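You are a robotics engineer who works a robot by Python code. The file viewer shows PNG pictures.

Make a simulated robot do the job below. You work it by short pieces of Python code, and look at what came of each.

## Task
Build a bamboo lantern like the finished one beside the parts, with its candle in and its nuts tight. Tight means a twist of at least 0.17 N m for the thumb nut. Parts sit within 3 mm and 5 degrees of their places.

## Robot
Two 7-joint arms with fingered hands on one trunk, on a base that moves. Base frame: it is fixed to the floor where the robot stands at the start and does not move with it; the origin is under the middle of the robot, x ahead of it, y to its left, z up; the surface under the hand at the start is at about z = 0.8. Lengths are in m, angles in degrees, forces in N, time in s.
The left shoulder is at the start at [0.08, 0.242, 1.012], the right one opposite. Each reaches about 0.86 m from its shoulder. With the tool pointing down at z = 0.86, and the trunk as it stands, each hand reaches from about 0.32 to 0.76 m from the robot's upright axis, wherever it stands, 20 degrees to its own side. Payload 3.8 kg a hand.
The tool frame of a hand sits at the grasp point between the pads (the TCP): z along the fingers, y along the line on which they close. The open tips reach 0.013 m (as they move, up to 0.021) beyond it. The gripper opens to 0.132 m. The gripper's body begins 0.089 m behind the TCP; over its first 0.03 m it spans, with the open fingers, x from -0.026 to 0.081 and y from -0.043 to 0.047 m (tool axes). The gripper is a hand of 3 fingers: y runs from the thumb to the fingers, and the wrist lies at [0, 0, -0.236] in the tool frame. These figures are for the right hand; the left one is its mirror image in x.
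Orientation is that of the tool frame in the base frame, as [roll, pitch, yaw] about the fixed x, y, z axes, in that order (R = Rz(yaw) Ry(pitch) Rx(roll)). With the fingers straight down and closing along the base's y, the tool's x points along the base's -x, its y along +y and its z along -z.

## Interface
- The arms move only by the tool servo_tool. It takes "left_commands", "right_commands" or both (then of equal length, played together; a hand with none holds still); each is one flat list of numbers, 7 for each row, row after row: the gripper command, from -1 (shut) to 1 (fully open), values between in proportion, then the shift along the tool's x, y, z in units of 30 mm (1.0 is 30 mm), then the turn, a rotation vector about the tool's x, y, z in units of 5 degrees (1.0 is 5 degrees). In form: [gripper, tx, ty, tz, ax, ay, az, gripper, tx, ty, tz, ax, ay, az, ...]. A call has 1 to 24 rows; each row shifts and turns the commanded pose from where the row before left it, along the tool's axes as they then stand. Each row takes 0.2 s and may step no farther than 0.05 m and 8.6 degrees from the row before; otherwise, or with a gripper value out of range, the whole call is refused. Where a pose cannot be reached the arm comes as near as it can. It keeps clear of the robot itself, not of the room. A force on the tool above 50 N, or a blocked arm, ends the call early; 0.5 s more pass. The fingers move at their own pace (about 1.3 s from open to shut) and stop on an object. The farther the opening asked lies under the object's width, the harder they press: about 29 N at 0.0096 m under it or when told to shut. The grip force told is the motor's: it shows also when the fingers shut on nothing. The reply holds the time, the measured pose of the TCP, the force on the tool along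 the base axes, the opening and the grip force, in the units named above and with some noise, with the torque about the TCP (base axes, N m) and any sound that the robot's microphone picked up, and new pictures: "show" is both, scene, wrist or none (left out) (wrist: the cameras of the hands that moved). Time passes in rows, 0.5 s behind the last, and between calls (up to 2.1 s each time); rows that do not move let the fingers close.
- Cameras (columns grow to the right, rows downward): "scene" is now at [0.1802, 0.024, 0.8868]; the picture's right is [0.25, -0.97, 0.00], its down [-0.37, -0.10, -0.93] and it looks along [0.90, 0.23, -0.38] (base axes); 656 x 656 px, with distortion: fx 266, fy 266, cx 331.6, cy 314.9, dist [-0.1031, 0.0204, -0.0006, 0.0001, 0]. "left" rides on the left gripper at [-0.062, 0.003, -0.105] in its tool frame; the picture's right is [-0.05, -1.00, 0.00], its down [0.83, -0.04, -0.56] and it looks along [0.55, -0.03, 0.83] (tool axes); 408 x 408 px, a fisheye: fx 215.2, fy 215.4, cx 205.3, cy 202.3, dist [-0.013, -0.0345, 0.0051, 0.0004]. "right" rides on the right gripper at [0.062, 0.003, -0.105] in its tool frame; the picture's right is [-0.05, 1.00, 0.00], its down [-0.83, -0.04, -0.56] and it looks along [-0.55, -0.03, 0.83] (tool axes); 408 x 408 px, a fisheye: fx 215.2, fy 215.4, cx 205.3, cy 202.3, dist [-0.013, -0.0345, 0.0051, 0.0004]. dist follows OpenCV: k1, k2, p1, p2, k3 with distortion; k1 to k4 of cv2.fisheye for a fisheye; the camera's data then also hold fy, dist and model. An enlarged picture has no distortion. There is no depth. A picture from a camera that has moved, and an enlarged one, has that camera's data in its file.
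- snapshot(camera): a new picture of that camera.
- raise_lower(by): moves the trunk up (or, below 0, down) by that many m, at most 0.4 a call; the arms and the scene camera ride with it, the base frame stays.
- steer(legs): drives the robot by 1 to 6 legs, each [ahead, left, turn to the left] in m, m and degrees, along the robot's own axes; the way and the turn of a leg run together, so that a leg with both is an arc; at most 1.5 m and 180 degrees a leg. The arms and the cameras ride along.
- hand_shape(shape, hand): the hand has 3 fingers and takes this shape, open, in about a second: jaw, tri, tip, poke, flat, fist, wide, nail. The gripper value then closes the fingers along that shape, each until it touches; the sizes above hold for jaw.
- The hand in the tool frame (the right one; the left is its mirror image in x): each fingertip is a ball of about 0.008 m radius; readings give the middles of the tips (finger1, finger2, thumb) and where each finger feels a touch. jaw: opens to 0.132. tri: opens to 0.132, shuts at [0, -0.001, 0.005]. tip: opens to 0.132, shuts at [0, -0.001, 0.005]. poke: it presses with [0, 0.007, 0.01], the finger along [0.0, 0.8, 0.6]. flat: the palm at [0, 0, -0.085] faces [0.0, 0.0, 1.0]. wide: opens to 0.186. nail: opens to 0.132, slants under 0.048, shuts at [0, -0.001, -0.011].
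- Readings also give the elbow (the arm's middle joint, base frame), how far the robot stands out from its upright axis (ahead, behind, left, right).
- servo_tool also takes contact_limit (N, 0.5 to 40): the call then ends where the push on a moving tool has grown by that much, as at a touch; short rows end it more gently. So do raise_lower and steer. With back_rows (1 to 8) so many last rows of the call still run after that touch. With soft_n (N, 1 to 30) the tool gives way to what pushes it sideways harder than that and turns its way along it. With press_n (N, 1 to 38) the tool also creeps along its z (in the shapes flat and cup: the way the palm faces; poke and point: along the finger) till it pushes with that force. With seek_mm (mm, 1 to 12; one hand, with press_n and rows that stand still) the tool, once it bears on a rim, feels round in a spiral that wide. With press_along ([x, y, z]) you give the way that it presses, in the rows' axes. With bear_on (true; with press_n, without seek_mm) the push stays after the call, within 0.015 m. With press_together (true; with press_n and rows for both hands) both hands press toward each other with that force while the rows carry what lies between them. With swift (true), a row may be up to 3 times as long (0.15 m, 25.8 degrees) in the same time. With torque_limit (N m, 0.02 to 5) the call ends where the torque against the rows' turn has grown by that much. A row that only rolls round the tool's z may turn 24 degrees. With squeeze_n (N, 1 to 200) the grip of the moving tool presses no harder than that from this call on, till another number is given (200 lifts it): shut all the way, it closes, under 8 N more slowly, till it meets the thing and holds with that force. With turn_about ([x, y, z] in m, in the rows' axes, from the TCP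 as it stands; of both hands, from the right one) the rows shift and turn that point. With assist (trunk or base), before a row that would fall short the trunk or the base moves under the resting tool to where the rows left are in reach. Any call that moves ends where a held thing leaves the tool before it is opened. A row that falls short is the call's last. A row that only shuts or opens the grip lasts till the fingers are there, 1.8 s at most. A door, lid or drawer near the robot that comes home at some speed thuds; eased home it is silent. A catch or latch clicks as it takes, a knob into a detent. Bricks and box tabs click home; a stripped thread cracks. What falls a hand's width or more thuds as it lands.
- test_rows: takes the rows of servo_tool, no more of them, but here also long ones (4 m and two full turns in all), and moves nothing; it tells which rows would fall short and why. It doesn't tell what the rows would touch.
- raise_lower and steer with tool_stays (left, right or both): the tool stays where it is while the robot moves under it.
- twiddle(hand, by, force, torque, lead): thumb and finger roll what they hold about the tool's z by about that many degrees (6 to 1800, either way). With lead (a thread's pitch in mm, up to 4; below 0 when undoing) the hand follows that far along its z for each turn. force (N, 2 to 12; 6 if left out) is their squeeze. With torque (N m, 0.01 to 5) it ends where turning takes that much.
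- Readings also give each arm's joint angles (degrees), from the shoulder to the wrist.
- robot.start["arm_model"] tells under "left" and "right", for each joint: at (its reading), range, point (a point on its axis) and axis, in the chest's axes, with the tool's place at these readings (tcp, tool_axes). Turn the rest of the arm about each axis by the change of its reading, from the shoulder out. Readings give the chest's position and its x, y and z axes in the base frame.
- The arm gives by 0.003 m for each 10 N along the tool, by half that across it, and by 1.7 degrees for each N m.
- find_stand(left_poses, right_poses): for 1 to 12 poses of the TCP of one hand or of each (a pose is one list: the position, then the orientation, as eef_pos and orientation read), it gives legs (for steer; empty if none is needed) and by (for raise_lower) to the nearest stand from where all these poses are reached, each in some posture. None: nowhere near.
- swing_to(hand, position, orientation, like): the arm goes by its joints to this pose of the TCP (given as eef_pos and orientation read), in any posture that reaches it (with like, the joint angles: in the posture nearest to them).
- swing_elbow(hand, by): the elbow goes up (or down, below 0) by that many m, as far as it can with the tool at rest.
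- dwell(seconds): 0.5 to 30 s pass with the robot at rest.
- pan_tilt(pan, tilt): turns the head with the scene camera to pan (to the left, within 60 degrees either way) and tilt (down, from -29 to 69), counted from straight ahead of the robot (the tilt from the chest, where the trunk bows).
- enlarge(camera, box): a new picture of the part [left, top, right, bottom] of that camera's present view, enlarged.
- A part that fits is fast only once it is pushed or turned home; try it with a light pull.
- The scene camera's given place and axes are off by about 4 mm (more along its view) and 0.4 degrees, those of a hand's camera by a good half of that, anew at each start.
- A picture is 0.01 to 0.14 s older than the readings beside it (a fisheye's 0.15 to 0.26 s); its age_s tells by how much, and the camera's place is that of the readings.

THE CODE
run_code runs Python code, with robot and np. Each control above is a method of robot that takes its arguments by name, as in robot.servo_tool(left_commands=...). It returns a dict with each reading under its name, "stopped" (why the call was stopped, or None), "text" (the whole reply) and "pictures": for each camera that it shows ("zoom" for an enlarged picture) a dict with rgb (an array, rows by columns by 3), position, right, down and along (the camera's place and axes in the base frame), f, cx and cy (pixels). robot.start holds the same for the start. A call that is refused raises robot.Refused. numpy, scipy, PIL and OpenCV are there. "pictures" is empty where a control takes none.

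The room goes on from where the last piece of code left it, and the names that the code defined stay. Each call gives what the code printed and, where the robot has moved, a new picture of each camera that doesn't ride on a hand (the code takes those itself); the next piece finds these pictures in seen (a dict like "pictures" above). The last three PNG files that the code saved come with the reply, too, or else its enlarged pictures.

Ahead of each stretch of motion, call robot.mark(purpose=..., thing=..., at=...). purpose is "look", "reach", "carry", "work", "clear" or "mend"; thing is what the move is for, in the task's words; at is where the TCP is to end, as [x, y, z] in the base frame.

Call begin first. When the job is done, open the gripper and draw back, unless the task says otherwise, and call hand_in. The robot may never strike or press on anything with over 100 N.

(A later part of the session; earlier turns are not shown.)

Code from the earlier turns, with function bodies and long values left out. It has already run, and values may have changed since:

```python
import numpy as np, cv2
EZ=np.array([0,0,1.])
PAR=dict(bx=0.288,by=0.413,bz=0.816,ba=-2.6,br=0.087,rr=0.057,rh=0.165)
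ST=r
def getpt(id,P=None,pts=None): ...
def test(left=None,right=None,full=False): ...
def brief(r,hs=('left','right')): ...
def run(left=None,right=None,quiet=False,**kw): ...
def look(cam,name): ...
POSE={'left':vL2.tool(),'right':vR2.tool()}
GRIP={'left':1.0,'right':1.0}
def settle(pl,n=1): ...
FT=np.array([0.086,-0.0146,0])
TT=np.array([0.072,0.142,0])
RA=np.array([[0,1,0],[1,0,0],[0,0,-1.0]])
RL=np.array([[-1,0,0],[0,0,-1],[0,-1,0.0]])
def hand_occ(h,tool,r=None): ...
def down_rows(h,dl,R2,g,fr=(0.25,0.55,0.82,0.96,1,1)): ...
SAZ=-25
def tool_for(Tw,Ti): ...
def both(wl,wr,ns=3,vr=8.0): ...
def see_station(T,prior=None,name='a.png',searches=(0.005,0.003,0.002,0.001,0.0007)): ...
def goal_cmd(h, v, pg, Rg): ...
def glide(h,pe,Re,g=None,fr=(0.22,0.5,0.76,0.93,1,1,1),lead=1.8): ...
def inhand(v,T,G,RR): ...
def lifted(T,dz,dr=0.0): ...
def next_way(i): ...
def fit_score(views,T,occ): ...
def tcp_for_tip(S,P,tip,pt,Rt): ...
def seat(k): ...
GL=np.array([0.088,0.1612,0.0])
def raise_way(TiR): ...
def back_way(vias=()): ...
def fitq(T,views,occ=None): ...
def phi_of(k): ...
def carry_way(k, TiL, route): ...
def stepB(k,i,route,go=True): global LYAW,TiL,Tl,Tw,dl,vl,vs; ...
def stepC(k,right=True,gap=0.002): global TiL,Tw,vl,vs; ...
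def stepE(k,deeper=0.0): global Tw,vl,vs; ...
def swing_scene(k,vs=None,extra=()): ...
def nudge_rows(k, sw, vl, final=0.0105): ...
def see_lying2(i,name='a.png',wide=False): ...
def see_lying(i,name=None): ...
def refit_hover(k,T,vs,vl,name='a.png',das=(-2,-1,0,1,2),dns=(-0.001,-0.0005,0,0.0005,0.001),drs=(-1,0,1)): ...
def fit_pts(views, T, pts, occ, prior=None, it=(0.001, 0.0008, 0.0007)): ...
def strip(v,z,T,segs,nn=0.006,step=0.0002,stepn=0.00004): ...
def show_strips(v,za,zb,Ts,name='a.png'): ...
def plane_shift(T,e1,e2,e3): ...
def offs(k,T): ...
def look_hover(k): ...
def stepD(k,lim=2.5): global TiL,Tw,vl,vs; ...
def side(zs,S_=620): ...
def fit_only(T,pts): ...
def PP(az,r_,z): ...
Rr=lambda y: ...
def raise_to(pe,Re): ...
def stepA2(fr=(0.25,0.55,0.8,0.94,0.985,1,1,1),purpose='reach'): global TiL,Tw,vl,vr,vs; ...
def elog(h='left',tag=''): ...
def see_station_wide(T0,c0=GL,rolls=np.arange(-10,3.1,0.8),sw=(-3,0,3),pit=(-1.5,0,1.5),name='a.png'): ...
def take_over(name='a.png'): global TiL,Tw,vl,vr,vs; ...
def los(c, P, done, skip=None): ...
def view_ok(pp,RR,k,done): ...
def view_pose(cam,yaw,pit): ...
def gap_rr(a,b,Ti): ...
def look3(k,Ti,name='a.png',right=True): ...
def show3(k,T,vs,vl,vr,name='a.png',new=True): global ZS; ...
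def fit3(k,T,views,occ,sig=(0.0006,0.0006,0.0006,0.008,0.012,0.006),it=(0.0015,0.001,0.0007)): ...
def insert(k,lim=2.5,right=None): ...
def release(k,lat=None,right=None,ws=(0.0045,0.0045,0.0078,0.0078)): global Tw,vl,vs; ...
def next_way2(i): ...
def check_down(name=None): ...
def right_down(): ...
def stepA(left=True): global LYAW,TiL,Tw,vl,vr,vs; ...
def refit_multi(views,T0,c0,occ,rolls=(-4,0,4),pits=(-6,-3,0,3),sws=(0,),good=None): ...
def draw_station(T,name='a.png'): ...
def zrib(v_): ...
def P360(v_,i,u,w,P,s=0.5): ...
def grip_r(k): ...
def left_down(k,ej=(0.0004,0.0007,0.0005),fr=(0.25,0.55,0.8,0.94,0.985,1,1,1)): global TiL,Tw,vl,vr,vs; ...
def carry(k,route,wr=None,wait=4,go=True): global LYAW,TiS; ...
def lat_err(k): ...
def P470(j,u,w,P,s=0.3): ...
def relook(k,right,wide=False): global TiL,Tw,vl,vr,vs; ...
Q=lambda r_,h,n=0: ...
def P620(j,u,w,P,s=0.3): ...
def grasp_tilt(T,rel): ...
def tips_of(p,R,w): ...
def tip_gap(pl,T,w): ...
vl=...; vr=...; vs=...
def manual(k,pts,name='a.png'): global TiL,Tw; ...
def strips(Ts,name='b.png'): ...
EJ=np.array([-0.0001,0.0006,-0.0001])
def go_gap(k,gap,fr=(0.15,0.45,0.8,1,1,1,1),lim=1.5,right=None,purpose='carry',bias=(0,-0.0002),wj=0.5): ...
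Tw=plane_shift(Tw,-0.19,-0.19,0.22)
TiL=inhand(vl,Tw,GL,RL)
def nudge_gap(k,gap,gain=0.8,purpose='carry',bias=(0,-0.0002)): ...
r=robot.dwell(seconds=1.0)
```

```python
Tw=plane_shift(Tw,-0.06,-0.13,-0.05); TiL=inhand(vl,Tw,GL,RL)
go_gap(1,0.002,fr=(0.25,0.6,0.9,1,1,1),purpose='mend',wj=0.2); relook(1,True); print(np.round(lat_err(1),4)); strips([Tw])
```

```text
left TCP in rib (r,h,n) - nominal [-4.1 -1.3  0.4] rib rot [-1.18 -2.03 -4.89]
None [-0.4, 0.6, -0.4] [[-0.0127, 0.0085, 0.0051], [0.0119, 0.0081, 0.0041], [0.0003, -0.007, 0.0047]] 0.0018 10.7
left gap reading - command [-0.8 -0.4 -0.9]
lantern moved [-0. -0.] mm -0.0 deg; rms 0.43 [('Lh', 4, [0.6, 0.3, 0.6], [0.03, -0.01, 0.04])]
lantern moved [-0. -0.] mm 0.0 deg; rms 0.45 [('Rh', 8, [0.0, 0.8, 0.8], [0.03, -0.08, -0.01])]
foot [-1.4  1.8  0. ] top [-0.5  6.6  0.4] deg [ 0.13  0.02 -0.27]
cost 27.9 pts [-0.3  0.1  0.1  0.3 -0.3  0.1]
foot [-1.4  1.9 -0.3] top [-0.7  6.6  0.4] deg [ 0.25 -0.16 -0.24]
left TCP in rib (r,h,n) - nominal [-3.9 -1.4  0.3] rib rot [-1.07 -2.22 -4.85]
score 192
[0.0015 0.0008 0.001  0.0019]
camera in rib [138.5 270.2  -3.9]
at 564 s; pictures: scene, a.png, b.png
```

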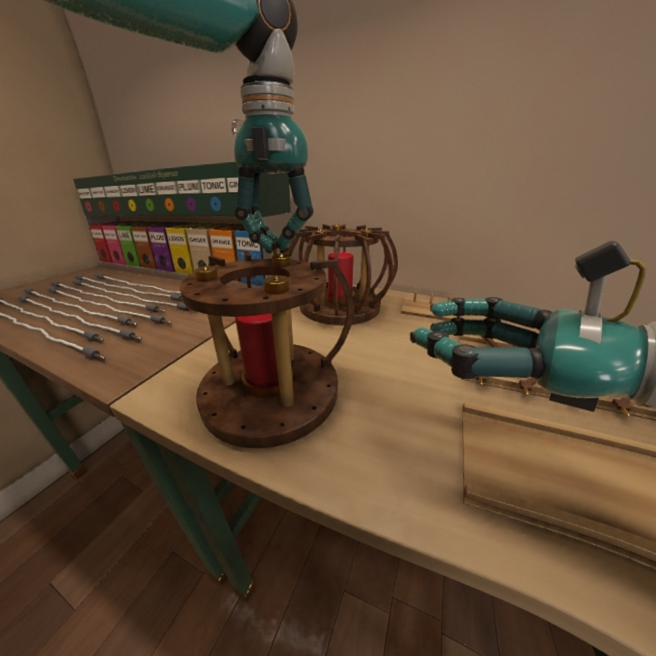

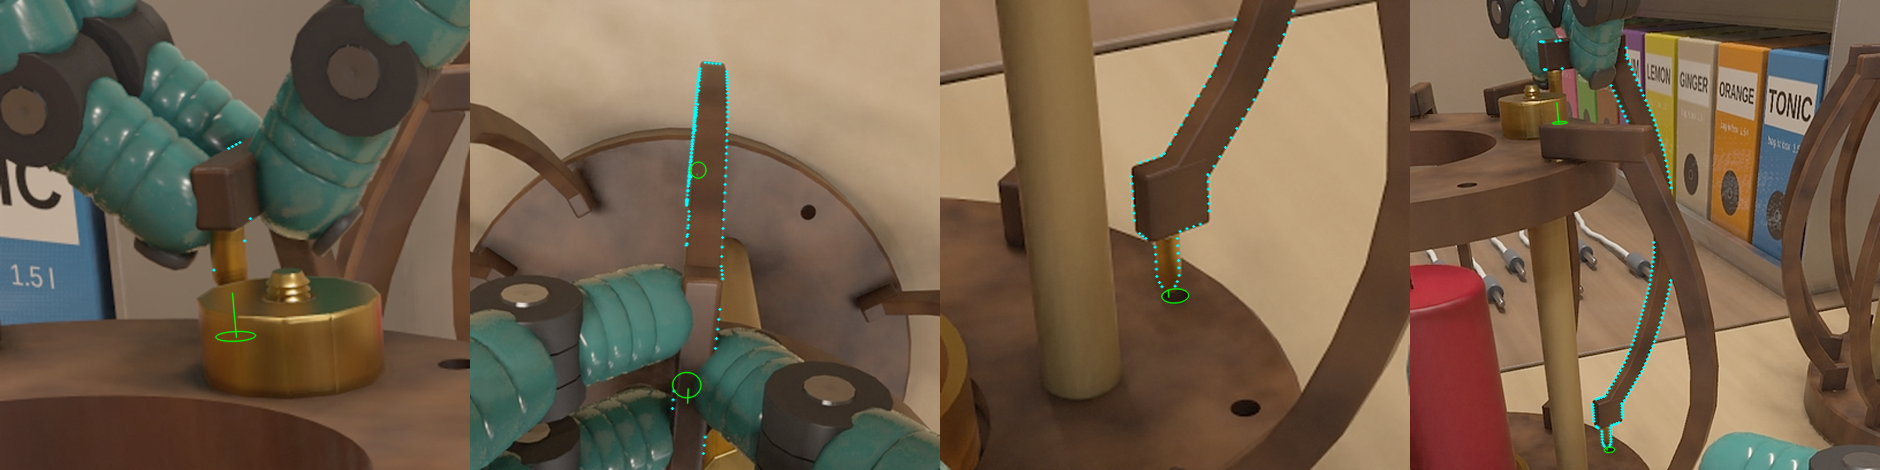

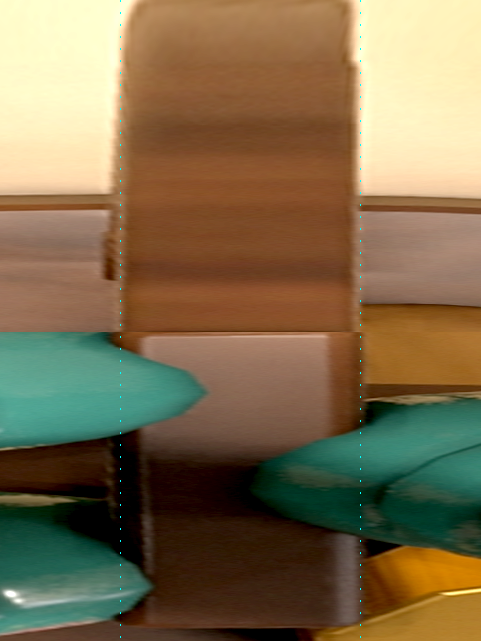

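```python
def enter(k,depth=0.0028,lim=1.8,gain=0.3):
    f=Tw[0]+Tw[1]@FT-getpt(('B',k)); p,R=POSE['left']; g=GRIP['left']; D=f[2]+depth; n=max(3,int(np.ceil(D/0.0015))); lat=-gain*f*[1,1,0]
    a=[(p+lat*min(1,(i+1)/2)-D*(i+1)/n*EZ,R,g) for i in range(n)]
    robot.mark(purpose='work',thing='rib',at=list(tool_for(seat(k),TiL)[0]))
    r=run(left=a,contact_limit=lim,quiet=True); print('enter',r['stopped'],r['left_ft_force'],r['left_fingertips'],r['left_gripper_width']); elog('left','enter'); return r
nudge_gap(1,0.0017,gain=0.7,purpose='mend',bias=(0,0)); relook(1,True); e=lat_err(1); print(np.round(e,4))
if e[0]<0.001 and e[1]<0.0014: enter(1); relook(1,True)
```

```text
None [-0.1, -0.7, -0.4] [[-0.0127, 0.0085, 0.0051], [0.0119, 0.0081, 0.0041], [0.0003, -0.007, 0.0047]]
left gap2 reading - command [-1.1  0.7 -1.2]
lantern moved [-0. -0.] mm -0.0 deg; rms 0.57 [('Lh', 4, [1.0, 0.1, 0.9], [0.04, -0.0, 0.05])]
lantern moved [-0. -0.] mm -0.0 deg; rms 0.56 [('Rh', 5, [0.5, 1.1, 0.9], [0.05, -0.06, 0.03])]
foot [-0.3  1.9 -0.4] top [0.3 6.6 0.3] deg [ 0.27 -0.14 -0.21]
cost 33.5 pts [ 0.3 -0.2  0.1  0.   0.1 -0.2]
foot [-0.4  1.8 -0.4] top [0.5 6.5 0.4] deg [ 0.28 -0.04 -0.29]
left TCP in rib (r,h,n) - nominal [-4.1 -1.2  0.3] rib rot [-1.05 -2.12 -4.94]
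score 192
[0.0005 0.0007 0.0012 0.0018]
enter None [0.1, -0.4, 0.6] [[-0.012, 0.0067, 0.0042], [0.012, 0.0071, 0.0033], [0.0002, -0.0058, 0.0036]] 0.0009
left enter reading - command [0.9 1.  0.6]
lantern moved [-0.  0.] mm -0.0 deg; rms 0.25 [('Lh', 4, [0.2, -0.4, 0.3], [0.01, -0.0, 0.02])]
lantern moved [-0. -0.] mm 0.0 deg; rms 0.46 [('Rh', 7, [0.0, 0.8, 0.8], [0.04, -0.07, -0.01])]
foot [ 0.4 -2.3 -0.1] top [1.3 2.4 0.6] deg [ 0.25 -0.01 -0.32]
cost 27.3 pts [-0.6  0.8 -0.3 -0.6 -0.  -0.9]
foot [-0.9 -1.8  0.6] top [0.9 3.  0.6] deg [-0.03 -0.01 -0.61]
left TCP in rib (r,h,n) - nominal [-3.7 -1.8  0.4] rib rot [-1.33 -2.12 -5.24]
score 182
at 566 s; pictures: scene, a.png
```

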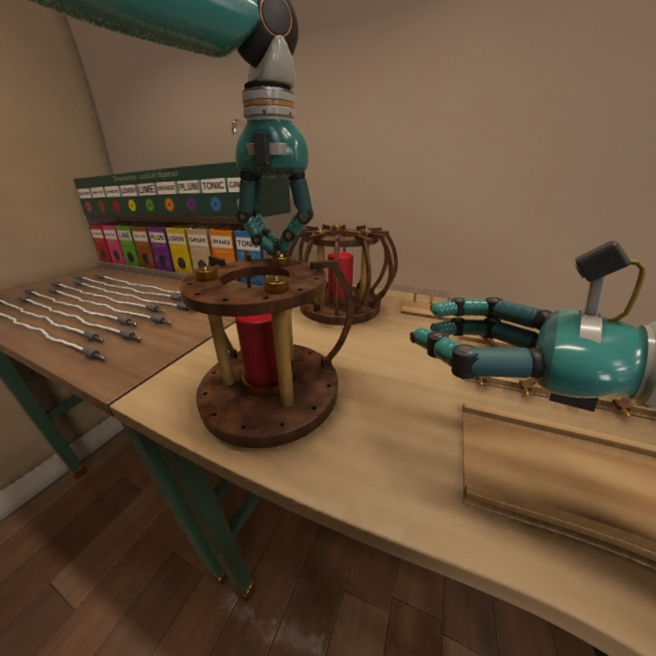

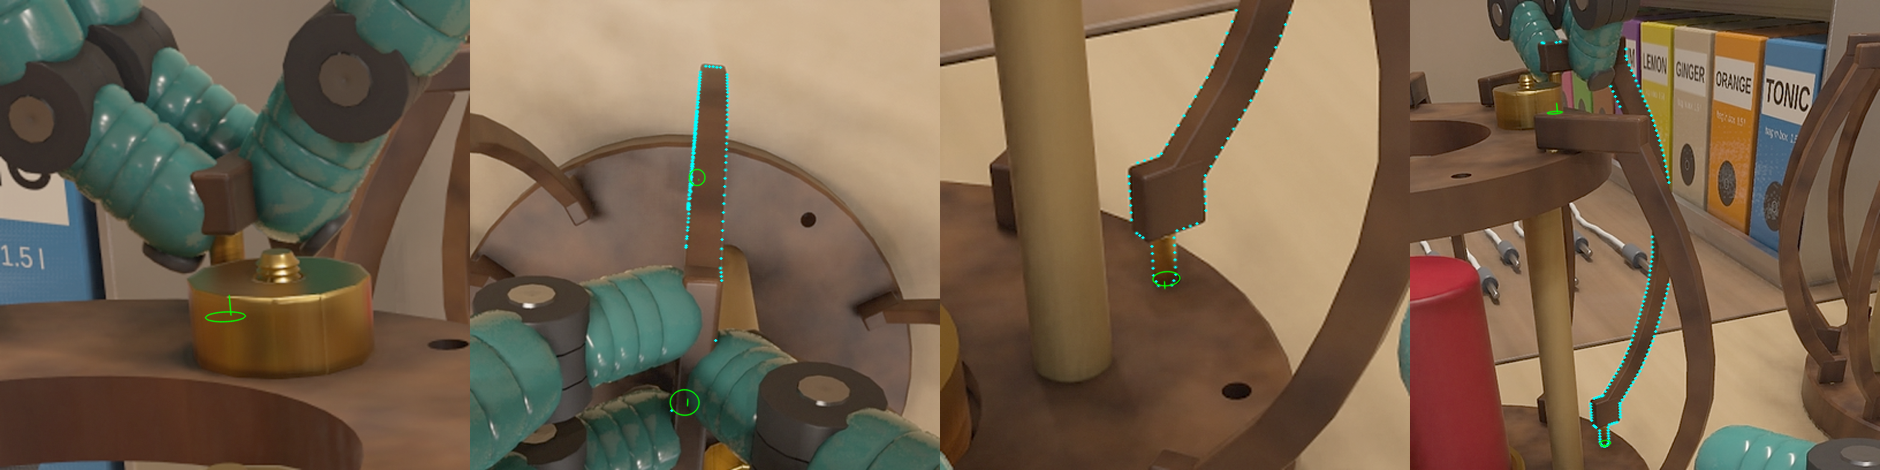

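```python
def deepen(k,zmin=None,lim=3.0):
    t=Tw[0]+Tw[1]@TT-getpt(('G',k,'1')); p,R=POSE['left']; g=GRIP['left']; pt,Rt=vl.tool(); D=pt[2]-(zmin or PAR['gz1']+0.0148); lat=-0.8*t*[1,1,0]; n=max(3,int(np.ceil(D/0.0018)))
    a=[(p+lat-0.0003*EZ,R,g)]+[(p+lat-D*(i+1)/n*EZ,R,g) for i in range(n)]
    robot.mark(purpose='work',thing='rib',at=list(a[-1][0]))
    r=run(left=a,contact_limit=lim,quiet=True); print('deepen',round(D,4),r['stopped'],r['left_ft_force'],r['left_fingertips'],r['left_gripper_width']); elog('left','deep'); return r
deepen(1); relook(1,True)
```

```text
deepen 0.0055 None [-0.1, -0.3, 0.1] [[-0.012, 0.0067, 0.0042], [0.012, 0.0071, 0.0033], [0.0002, -0.0058, 0.0036]] 0.001
left deep reading - command [ 0.9 -0.5  0.2]
lantern moved [-0.  0.] mm -0.0 deg; rms 0.82 [('Lh', 4, [0.2, -0.3, 2.4], [0.01, 0.01, 0.03])]
lantern moved [-0. -0.] mm -0.0 deg; rms 0.66 [('Rh', 4, [0.6, 1.0, 1.3], [0.05, -0.05, 0.02])]
foot [-1.5 -4.9  0.5] top [ 0.2 -0.1  0.6] deg [ 0.02 -0.04 -0.59]
cost 25.7 pts [ 0.6  1.4 -0.3 -0.1  0.1  0.4]
foot [-0.7 -4.1  0.4] top [0.6 0.7 0.4] deg [-0.02  0.02 -0.46]
left TCP in rib (r,h,n) - nominal [-4.1 -2.6  0.6] rib rot [-1.36 -2.06 -5.12]
score 183
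at 568 s; pictures: scene, a.png
```

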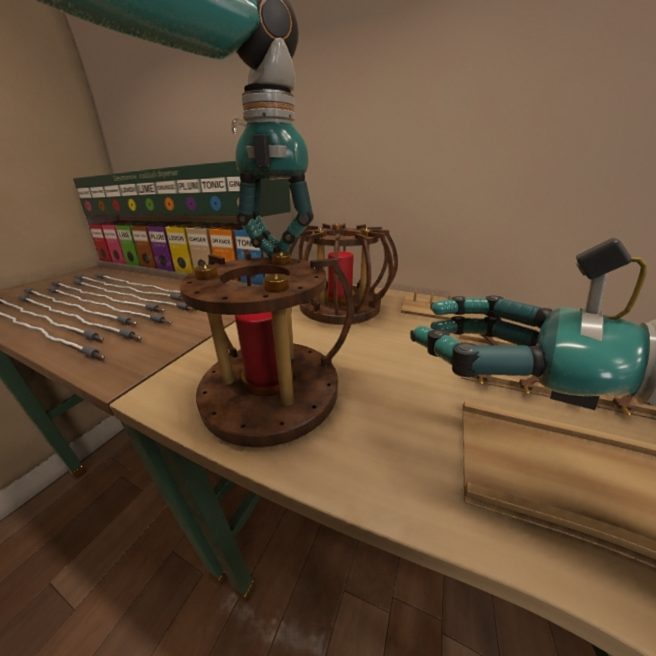

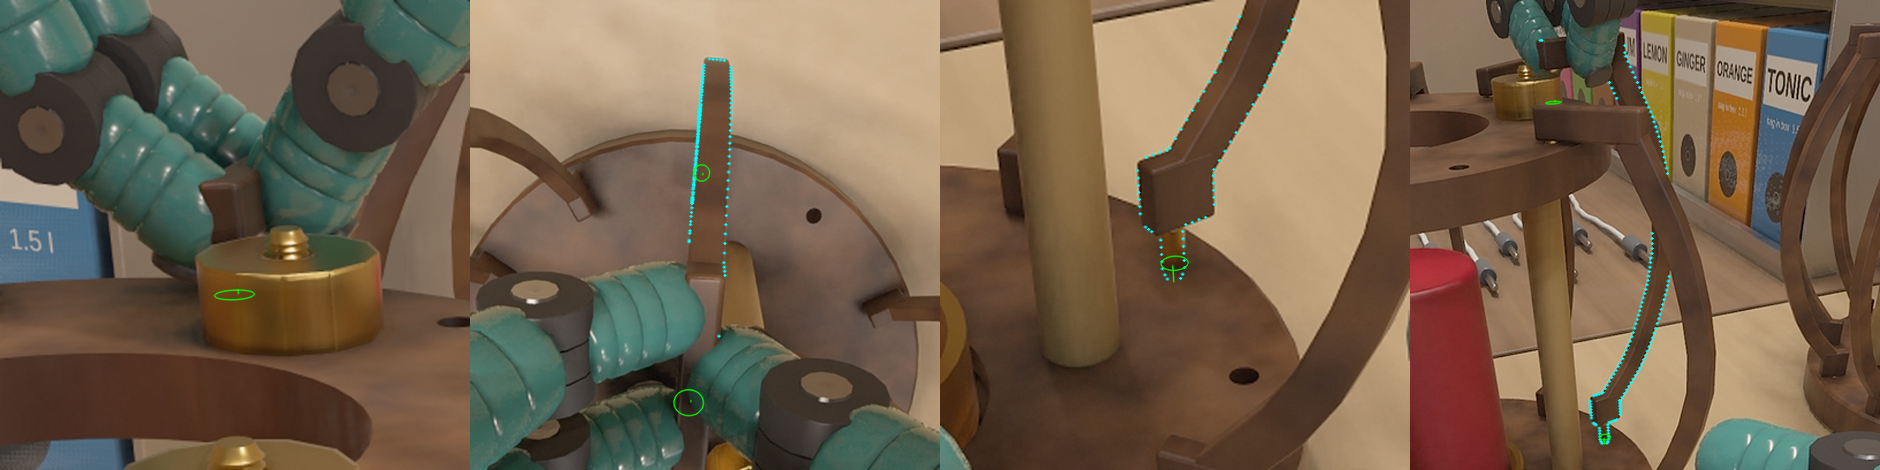

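```python
vl=look('left','Lh'); vl.d=np.array([0.0003,0,0.0004,0,0,0])*0
d=release(1,lat=-0.0002)
```

```text
lat -0.2 None [-0.1, 0.2, 0.3] None
lantern moved [0.04 0.02] mm 0.0 deg; rms 0.16 [('Sh', 15, [-0.0, -0.0, 0.1], [-0.01, -0.01, 0.0])]
rib fit [('scene', 23, 21, 0.12, 15, [0.0, -0.0, 0.1], [-0.01, -0.01, 0.0]), ('left', 189, 149, 0.16, 5, [0.6, -0.5, 0.1], [0.03, -0.0, 0.02])] sd foot,top [[0.38, 0.18, 0.17], [0.24, 0.19, 0.15]]
off seat: top pin (r,h,n) [ 0.1  0.1 -0.2] foot [ 0.2  0.1 -0.4] deg [ 0.3 -2.   0. ]
at 570 s; pictures: scene, a.png
```

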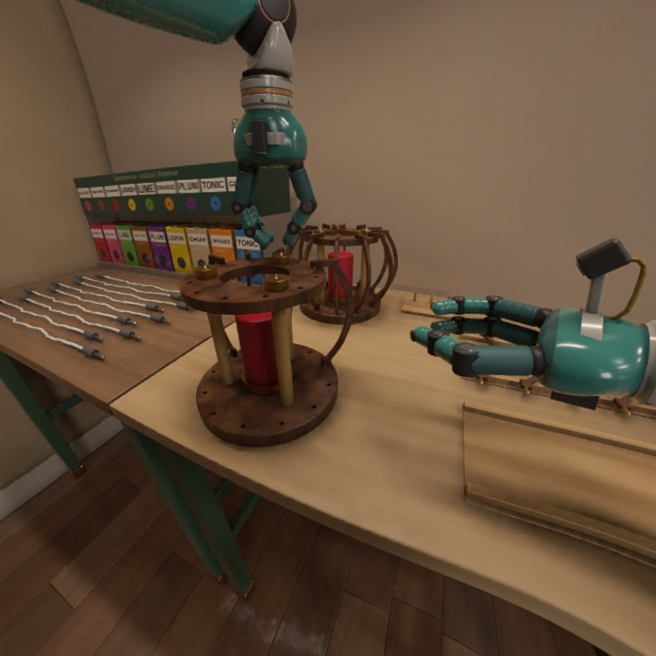

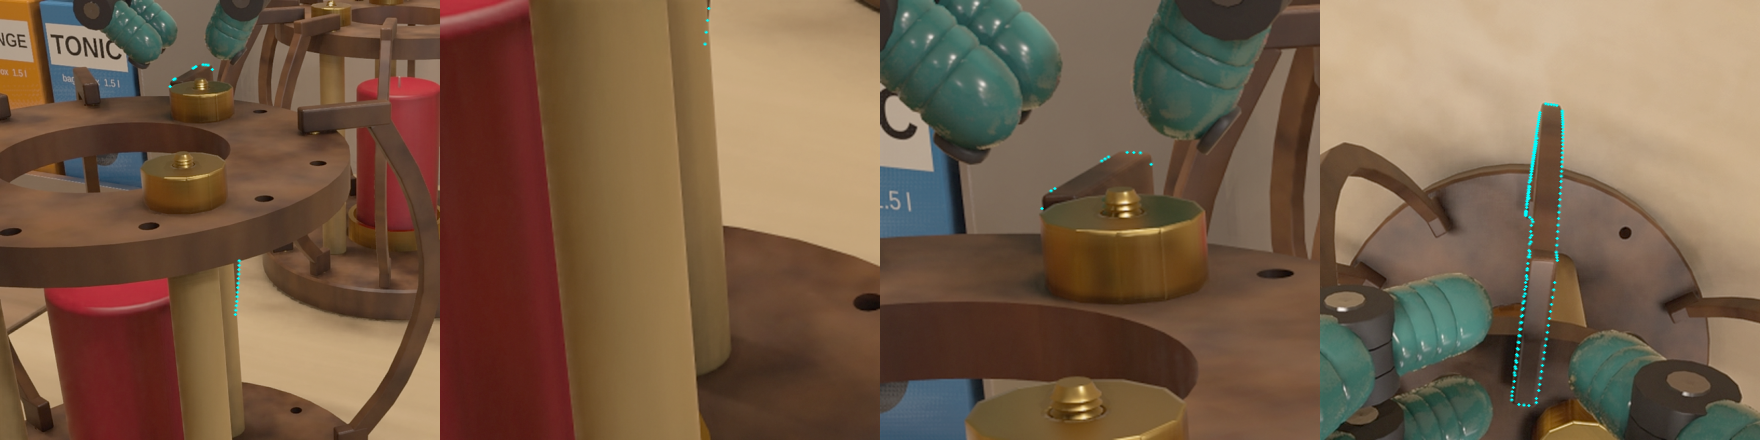

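```python
a,b=both(back_way(),next_way2(4),ns=3); print(len(a),min((hand_occ('right',(p,R))[:,2]-hand_occ('right',(p,R))[:,3]).min() for p,R,g_ in b))
if test(left=a,right=b):
    robot.mark(purpose='reach',thing='rib',at=list(b[-1][0]-0.022*EZ))
    r=run(left=a,right=b,quiet=True); LYAW=SAZ; print(r['stopped'],r['right_joint angles'],r['left_joint angles'])
    Tl,dl=see_lying2(4,'a.png'); print(dl)
```

```text
bow 0.05
20 0.8287
rows 20 | every row is in reach
None [5.5, 88.0, -12.2, 119.3, -100.1, 76.8, -39.7] [113.8, 20.2, -73.3, 71.6, -76.7, 94.2, -62.9]
[(197, 0, 0, 1.5), (162, -1.5, 0, 1.5), (117, 1.5, 0, 1.5), (116, -1.5, 0, 0.0), (96, 0, 0, 0.0)]
rib fit [('right', 289, 146, 0.3, 0, [0.0, 0.0, 0.0], [0.0, 0.0, 0.0])] sd foot,top [[0.09, 0.07, 0.2], [0.08, 0.06, 0.22]]
vs nominal [ 1.5  0.2 -0.2] [ 0.18 -0.01 -0.13] score 214.3965680523933
[ 0.0004 -0.0008 -0.0211]
at 574 s; pictures: scene, a.png
```

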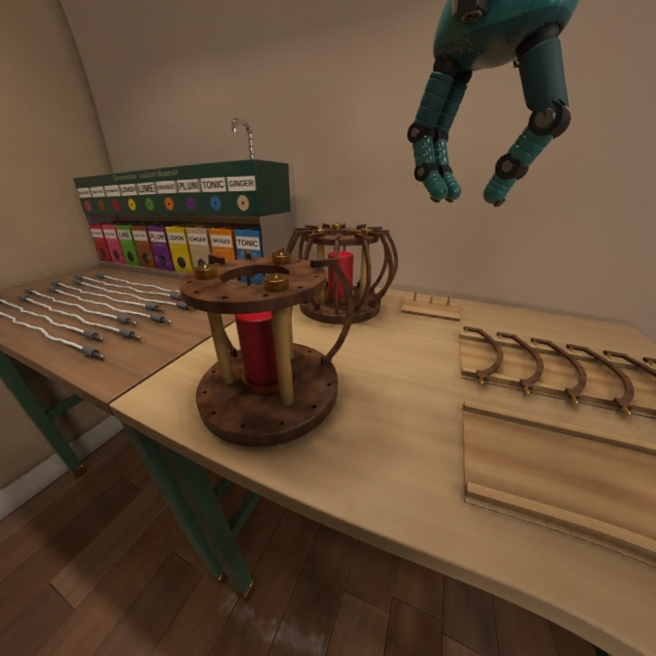

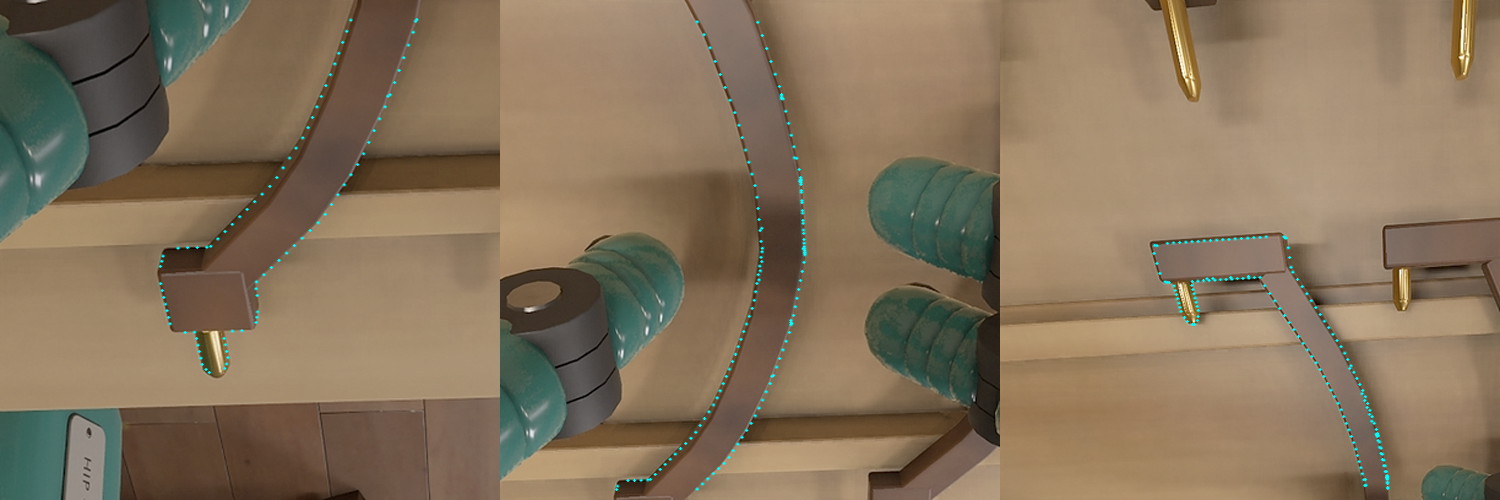

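```python
def occ_st(): return np.vstack([hand_occ('right',vr.tool()),hand_occ('left',vl.tool())])
ok=right_down() and stepA(left=False); print(ok)
if ok: print('score',fit_score([vs,vl,vr],Tw,occ_st()))
```

```text
right TCP in rib (r,h,n) - nominal [-0.4 -0.3  0.3] rib rot [ 0.22 -0.1  -0.21]
rows 21 | every row is in reach
right 0.0073 11.1 [[0.0107, 0.0044, 0.0032], [-0.0098, 0.0044, 0.0035], [0.0008, -0.0042, 0.0034]]
q [5.5, 42.4, -19.9, 125.0, -144.7, 10.8, -86.2] [113.3, 20.0, -73.5, 71.3, -76.8, 94.0, -63.7] 0.0045 4.2
left station hover reading - command [-0.8  0.3  0.5]
rib fit [('scene', 202, 156, 0.17, 13, [0.2, 0.1, -0.0], [-0.01, -0.0, 0.02]), ('left', 124, 89, 0.19, 3, [0.7, -0.6, 0.6], [-0.02, 0.02, 0.02]), ('right', 272, 173, 0.18, 3, [0.4, 1.7, 0.8], [0.02, -0.07, -0.1])] sd foot,top [[0.15, 0.12, 0.13], [0.19, 0.12, 0.15]]
right TCP in rib (r,h,n) - nominal [-1.  -1.1  0.2] rib rot [0.09 1.32 0.51]
True
score 428.8970976180433
at 582 s; pictures: scene, a.png
```

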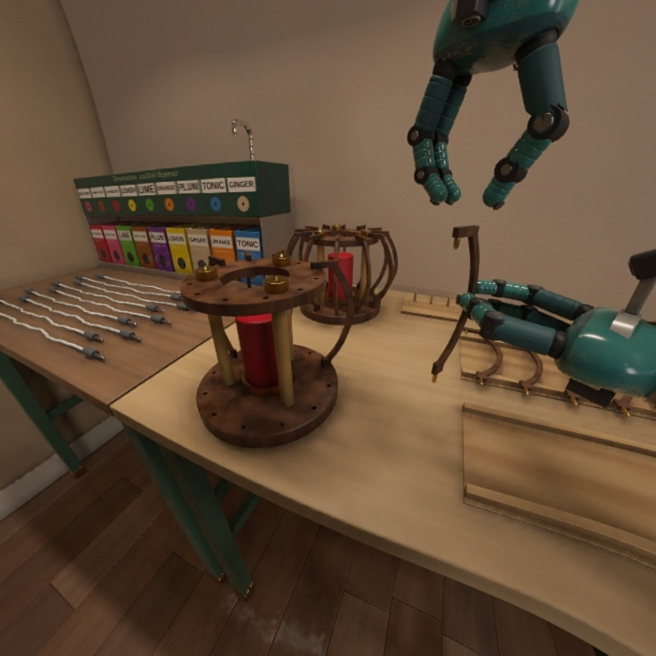

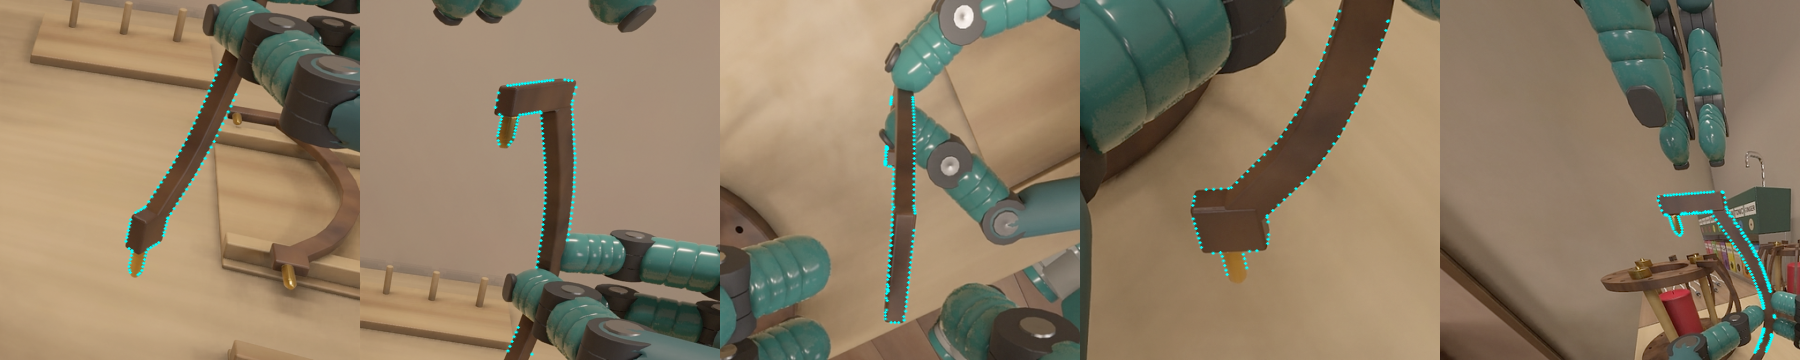

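```python
def left_down(k,ej=(0.0003,0.0006,0.0002),fr=(0.25,0.55,0.8,0.94,0.985,1,1,1)):
    global Tw,vs,vl,vr,TiL
    Gk=np.array([grip_r(k),0.1618,0.0003]); pe,Re=goal_cmd('left',vl,Tw[0]+Tw[1]@Gk,Tw[1]@RL)
    pe=pe+0.6*((np.array(ST['left_eef_pos'])-POSE['left'][0])-np.array(ej)); a=glide('left',pe,Re,fr=fr)
    if not test(left=a): return False
    robot.mark(purpose='reach',thing='rib',at=list(pe))
    r=run(left=a,contact_limit=3,quiet=True); elog('left','grasp')
    if r['stopped']: brief(r); return False
    Tw,vs,vl,vr=see_station(Tw,searches=(0.003,0.002,0.001,0.0007)); TiL=inhand(vl,Tw,GL,RL); e=TiL[1].T@(-TiL[0])-Gk; print('off target',(e*1000).round(1),'score',round(fit_score([vs,vl,vr],Tw,occ_st())))
    r_=Gk[0]+e[0]
    return (0.0865 if k in (0,4,8) else 0.0835)<r_<0.0893 and -0.0014<e[1]<0.0012 and abs(e[2])<0.0025
ok=left_down(0); print(ok)
if ok: print(take_over())
```

```text
rows 8 | every row is in reach
left grasp reading - command [ 0.3  0.2 -0.4]
rib fit [('scene', 202, 189, 0.14, 13, [0.0, 0.0, 0.0], [-0.0, -0.01, -0.0]), ('left', 163, 160, 0.04, 3, [0.5, -0.1, 0.1], [0.04, 0.01, 0.0]), ('right', 230, 158, 0.17, 3, [0.5, 2.2, 0.9], [-0.01, -0.07, -0.0])] sd foot,top [[0.17, 0.12, 0.14], [0.2, 0.12, 0.16]]
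left TCP in rib (r,h,n) - nominal [-0.5 -0.2  0.7] rib rot [-0.39  0.08 -0.18]
off target [-0.5 -0.8  0.4] score 422
True
left 0.0011 12.3 [[-0.0104, 0.003, 0.0041], [0.0116, 0.0042, 0.0053], [-0.0004, -0.0025, 0.0039]] [0.1, -0.6, -0.4] [-0.1, 0.7, 0.2]
[[232.1, -1.0, -2.0, -1.0], [235.4, -1.0, 0.0, -1.0], [242.4, -1.0, 0.0, 0.0]]
rib fit [('scene', 167, 158, 0.15, 13, [0.0, 0.0, 0.1], [-0.01, -0.01, -0.0]), ('left', 132, 126, 0.06, 3, [0.4, 0.2, -0.2], [0.06, -0.01, -0.02]), ('right', 286, 186, 0.21, 2, [0.7, 1.9, 0.6], [0.01, -0.02, -0.01])] sd foot,top [[0.16, 0.15, 0.14], [0.19, 0.15, 0.15]]
left TCP in rib (r,h,n) - nominal [-1.1 -0.7  0.4] rib rot [-1.32 -0.33 -0.96]
[[-0.0117, 0.0084, 0.0054], [0.0113, 0.0089, 0.004], [-0.0007, -0.0091, 0.004]] [[-0.0114, 0.0032, 0.006], [0.0122, 0.0041, 0.0057], [0.0007, -0.0039, 0.0037]] 0.0012 11.7
True
at 588 s; pictures: scene, a.png
```

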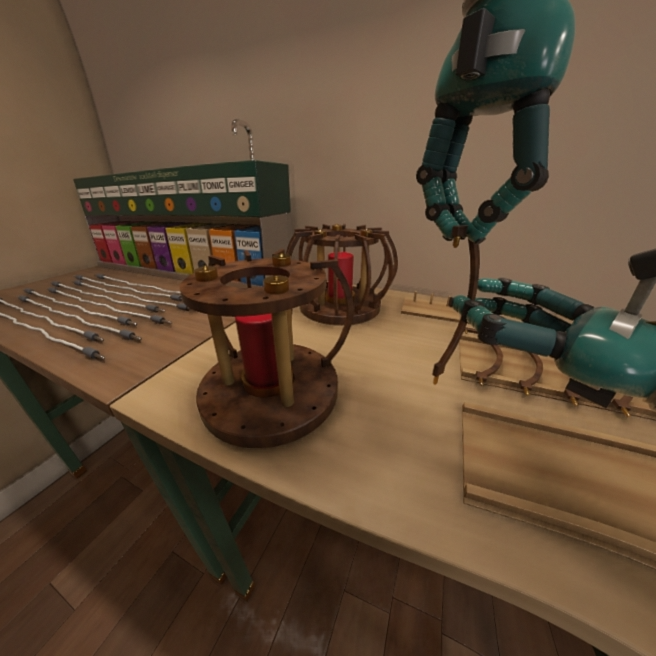

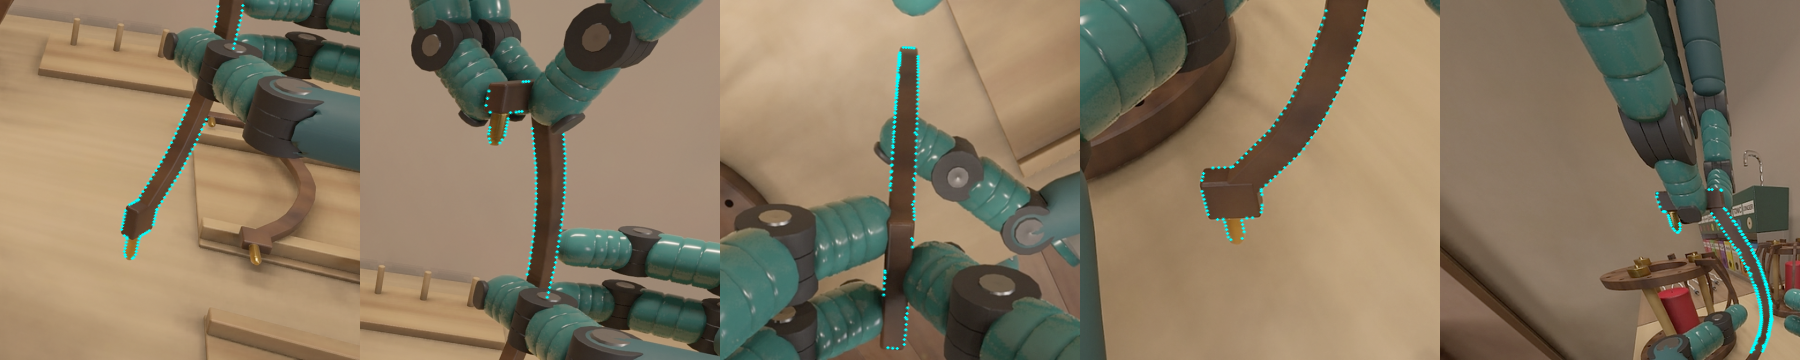

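```python
ok=carry(0,[(-50,0.168,0.025),(-24,0.152,0.015),(-11,0.118,0.006)],next_way(5),wait=0); print(ok)
if ok: Tl,dl=see_lying2(5,None); print(dl); relook(0,False); print(np.round(lat_err(0),4))
```

```text
bow 0.07
22 [65, 65, 65, 64, 62, 58, 53, 37, 27, 28, 35, 34, 20, 11, 7, 6, 6, 6, 6, 6, 6, 6] [9, 18, 39, 71, 111, 153] 9
rows 22 | every row is in reach
None q [102.3, 35.5, -78.3, 68.8, -82.7, 89.2, -69.8] [[-0.0117, 0.0084, 0.0054], [0.0113, 0.0089, 0.004], [-0.0007, -0.0091, 0.004]] 0.0012 11.8
left hover reading - command [-1.6 -0.4  1. ]
True
[(206, 0, 0, 1.5), (124, -1.5, 0, 1.5), (99, -1.5, 0, 0.0), (96, 1.5, 0, 1.5), (80, 0, 0, 0.0)]
rib fit [('right', 300, 171, 0.21, 0, [0.0, 0.0, 0.0], [0.0, 0.0, 0.0])] sd foot,top [[0.08, 0.06, 0.2], [0.07, 0.06, 0.22]]
vs nominal [ 2.2 -0.3  0.5] [ 0.28  0.04 -0.23] score 225.02586943462796
[-0.004  -0.0049 -0.0235]
lantern moved [-0.  0.] mm -0.0 deg; rms 0.30 [('Lh', 4, [0.6, -0.3, 0.0], [0.02, -0.02, 0.03])]
foot [-0.9  6.9  0.4] top [-0.8 11.6  0.6] deg [ 0.13 -0.48 -0.02]
cost 16.1 pts [-0.2 -0.3  0.  -0.  -0.1  0.3]
foot [-0.7  6.7  0.4] top [-0.9 11.3  0.7] deg [ 0.13 -0.53  0.08]
left TCP in rib (r,h,n) - nominal [-1.  -0.5  0.3] rib rot [-1.32 -0.38 -0.86]
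score 194
[0.0008 0.001  0.0002 0.0067]
at 593 s; pictures: scene, a.png
```

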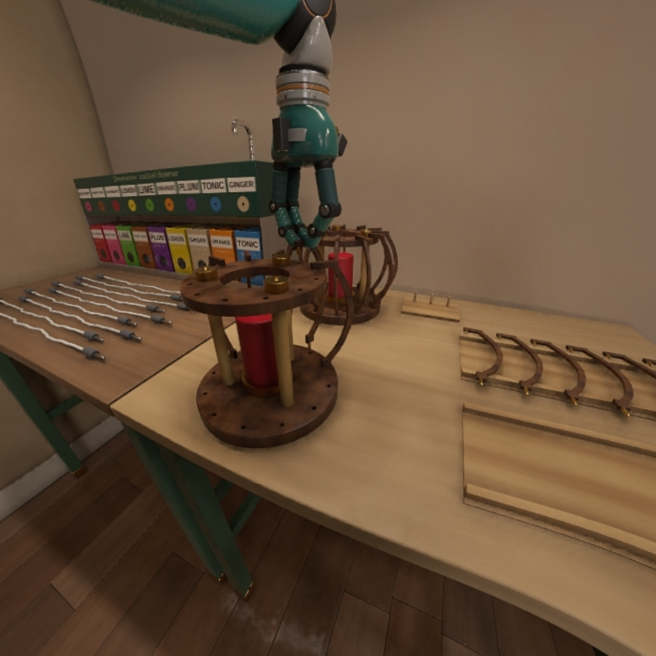

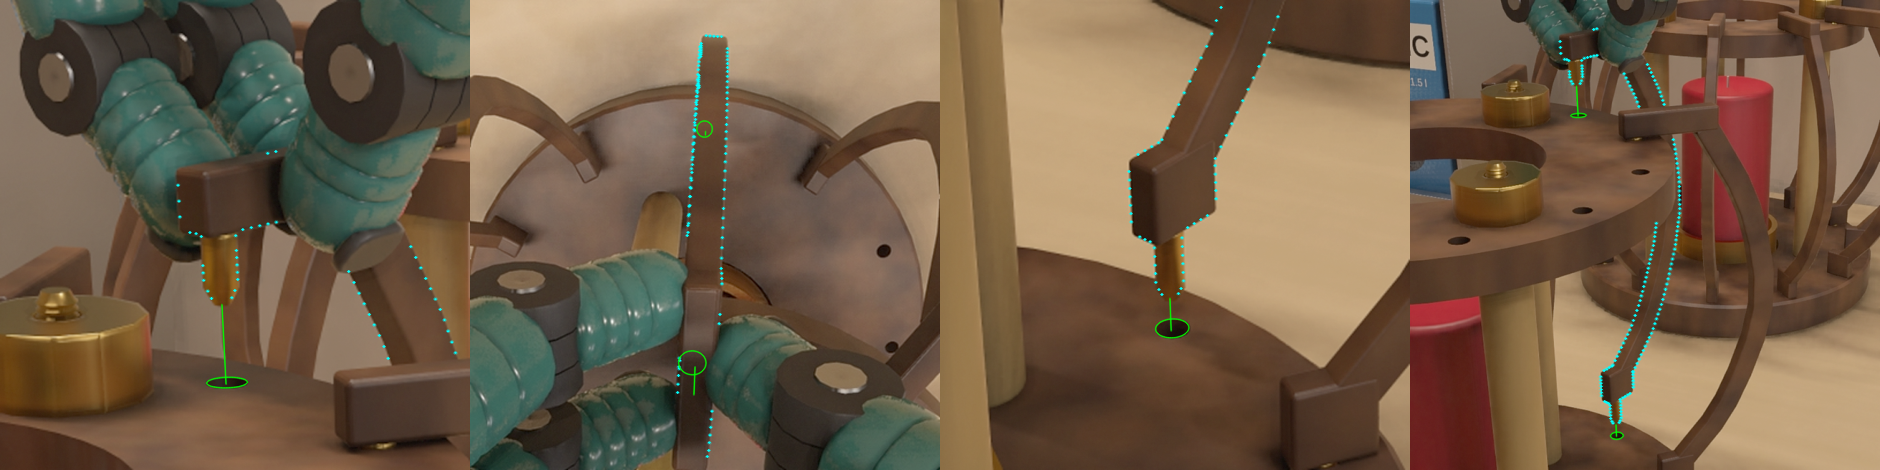

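```python
go_gap(0,0.0018,fr=(0.2,0.55,0.85,1,1,1),right=down_rows('right',dl,Tl[1]@RA,GRIP['right']),bias=(0,0),wj=0.4,lim=2.0); relook(0,False); e=lat_err(0); print(np.round(e,4))
```

```text
None [0.1, 0.7, 0.8] [[-0.0117, 0.0084, 0.0054], [0.0113, 0.0089, 0.004], [-0.0007, -0.0091, 0.004]] 0.0012 12.0
left gap reading - command [ 0.3  0.5 -0.5]
lantern moved [-0. -0.] mm -0.0 deg; rms 0.31 [('Lh', 4, [0.1, 0.6, 0.3], [0.04, -0.0, 0.01])]
foot [ 0.3  2.5 -1.4] top [ 0.1  7.1 -1. ] deg [ 0.13 -0.09  0.12]
cost 18.2 pts [ 0.1 -0.2  0.   0.  -0.  -0.1]
foot [ 0.3  2.4 -1.4] top [ 0.1  7.1 -1. ] deg [ 0.14 -0.11  0.1 ]
left TCP in rib (r,h,n) - nominal [-1.  -0.4  0.3] rib rot [-1.31 -0.4  -0.88]
score 181
[0.0014 0.0011 0.0004 0.0024]
at 594 s; pictures: scene, a.png
```

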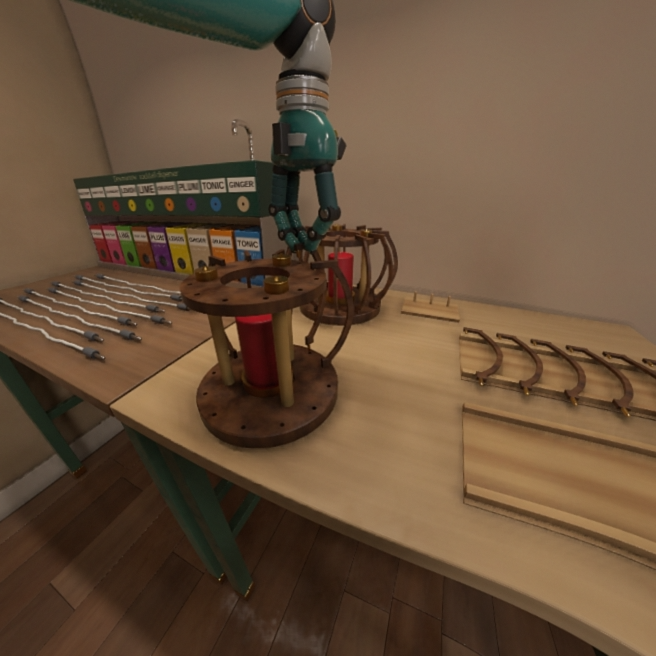

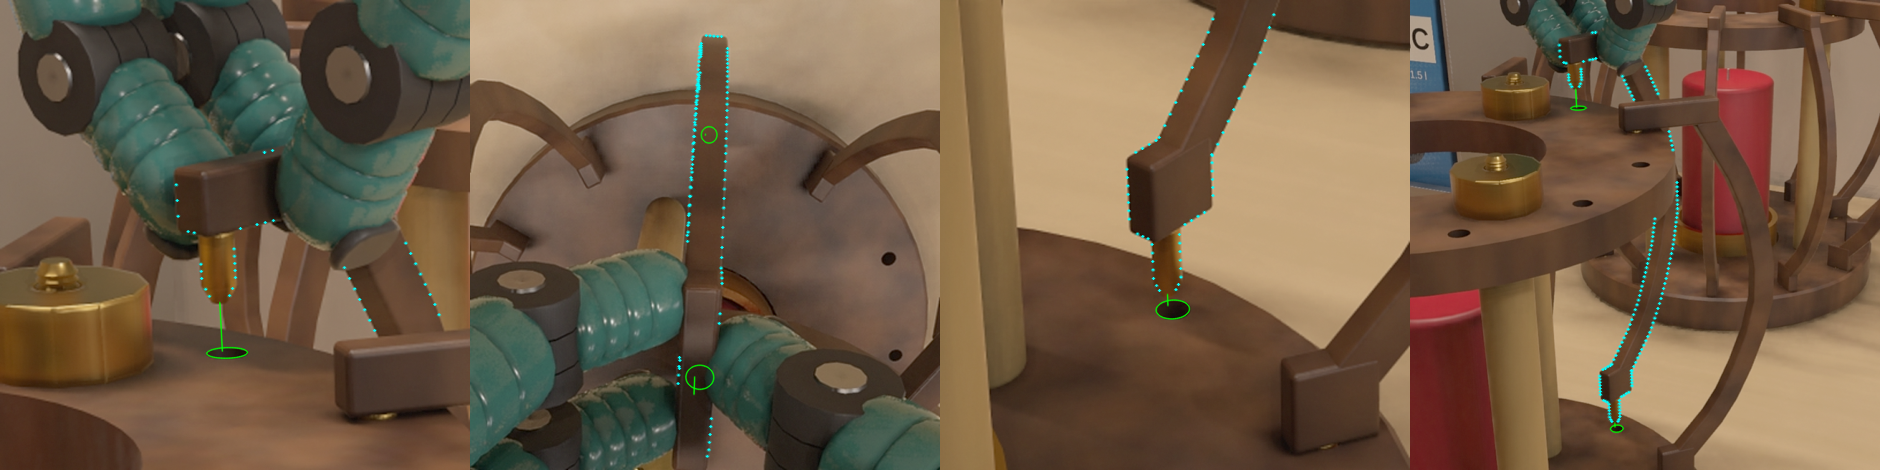

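```python
def slide_in(k,lim=2.2,gain=0.3):
    f=Tw[0]+Tw[1]@FT-getpt(('B',k)); t=Tw[0]+Tw[1]@TT-getpt(('G',k,'1')); p,R=POSE['left']; g=GRIP['left']; pt,Rt=vl.tool()
    D=pt[2]-(PAR['gz1']+0.0148); n=int(np.ceil(D/0.0016)); l1=-gain*f*[1,1,0]; l2=-0.6*t*[1,1,0]; a=[]
    for i in range(n):
        d=D*(i+1)/n; u=np.clip((d-f[2]-0.002)/0.002,0,1); a.append((p+l1*min(1,(i+1)/2)*(1-u)+l2*u-d*EZ,R,g))
    robot.mark(purpose='work',thing='rib',at=list(a[-1][0]))
    r=run(left=settle(a,1),contact_limit=lim,quiet=True); print('slide',round(D,4),r['stopped'],r['left_ft_force'],r['left_fingertips'],r['left_gripper_width']); elog('left','in'); return r
def centre_and_slide(k,right=False,tries=1):
    e=lat_err(k)
    for i in range(tries):
        if e[0]<0.0009 and e[1]<0.0013 and e[3]<0.003: break
        nudge_gap(k,0.0017,gain=0.75,bias=(0,0)); relook(k,right); e=lat_err(k); print(np.round(e,4))
    if e[0]<0.001 and e[1]<0.0014 and 0.0003<e[3]<0.0035:
        r=slide_in(k); relook(k,right); return True
    return False
print(centre_and_slide(0))
```

```text
None [0.5, -0.2, -0.9] [[-0.0117, 0.0084, 0.0054], [0.0113, 0.0089, 0.004], [-0.0007, -0.0091, 0.004]]
left gap2 reading - command [-0.2  0.4 -1.4]
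lantern moved [-0. -0.] mm -0.0 deg; rms 0.35 [('Lh', 4, [0.2, 0.1, 0.7], [0.04, -0.0, 0.03])]
foot [0.2 1.  0.1] top [0.  5.6 0.5] deg [ 0.16 -0.13  0.1 ]
cost 19.8 pts [-0.3  0.   0.   0.3 -0.1  0.3]
foot [ 0.3  1.  -0.3] top [-0.1  5.6  0.4] deg [ 0.29 -0.23  0.19]
left TCP in rib (r,h,n) - nominal [-0.9 -0.4  0.3] rib rot [-1.18 -0.49 -0.79]
score 195
[0.0005 0.0004 0.0008 0.001 ]
slide 0.0096 None [-0.6, 0.3, 0.4] [[-0.0121, 0.0066, 0.0038], [0.0116, 0.0072, 0.0035], [-0.0005, -0.006, 0.0025]] 0.001
left in reading - command [-0.8 -0.7 -0.5]
lantern moved [-0. -0.] mm -0.0 deg; rms 0.44 [('Lh', 4, [0.7, 0.4, 0.6], [0.05, -0.01, 0.03])]
foot [ 0.3 -8.8 -0.2] top [-0.1 -4.2  0.6] deg [ 0.32 -0.21  0.2 ]
cost 22.2 pts [-0.2  1.  -0.4 -0.1 -1.5 -0.3]
foot [-0.  -8.2 -0.4] top [-0.2 -3.5  0.1] deg [ 0.28 -1.21  0.11]
left TCP in rib (r,h,n) - nominal [-0.7 -1.   0.6] rib rot [-1.23 -1.49 -0.87]
score 177
True
at 597 s; pictures: scene, a.png
```

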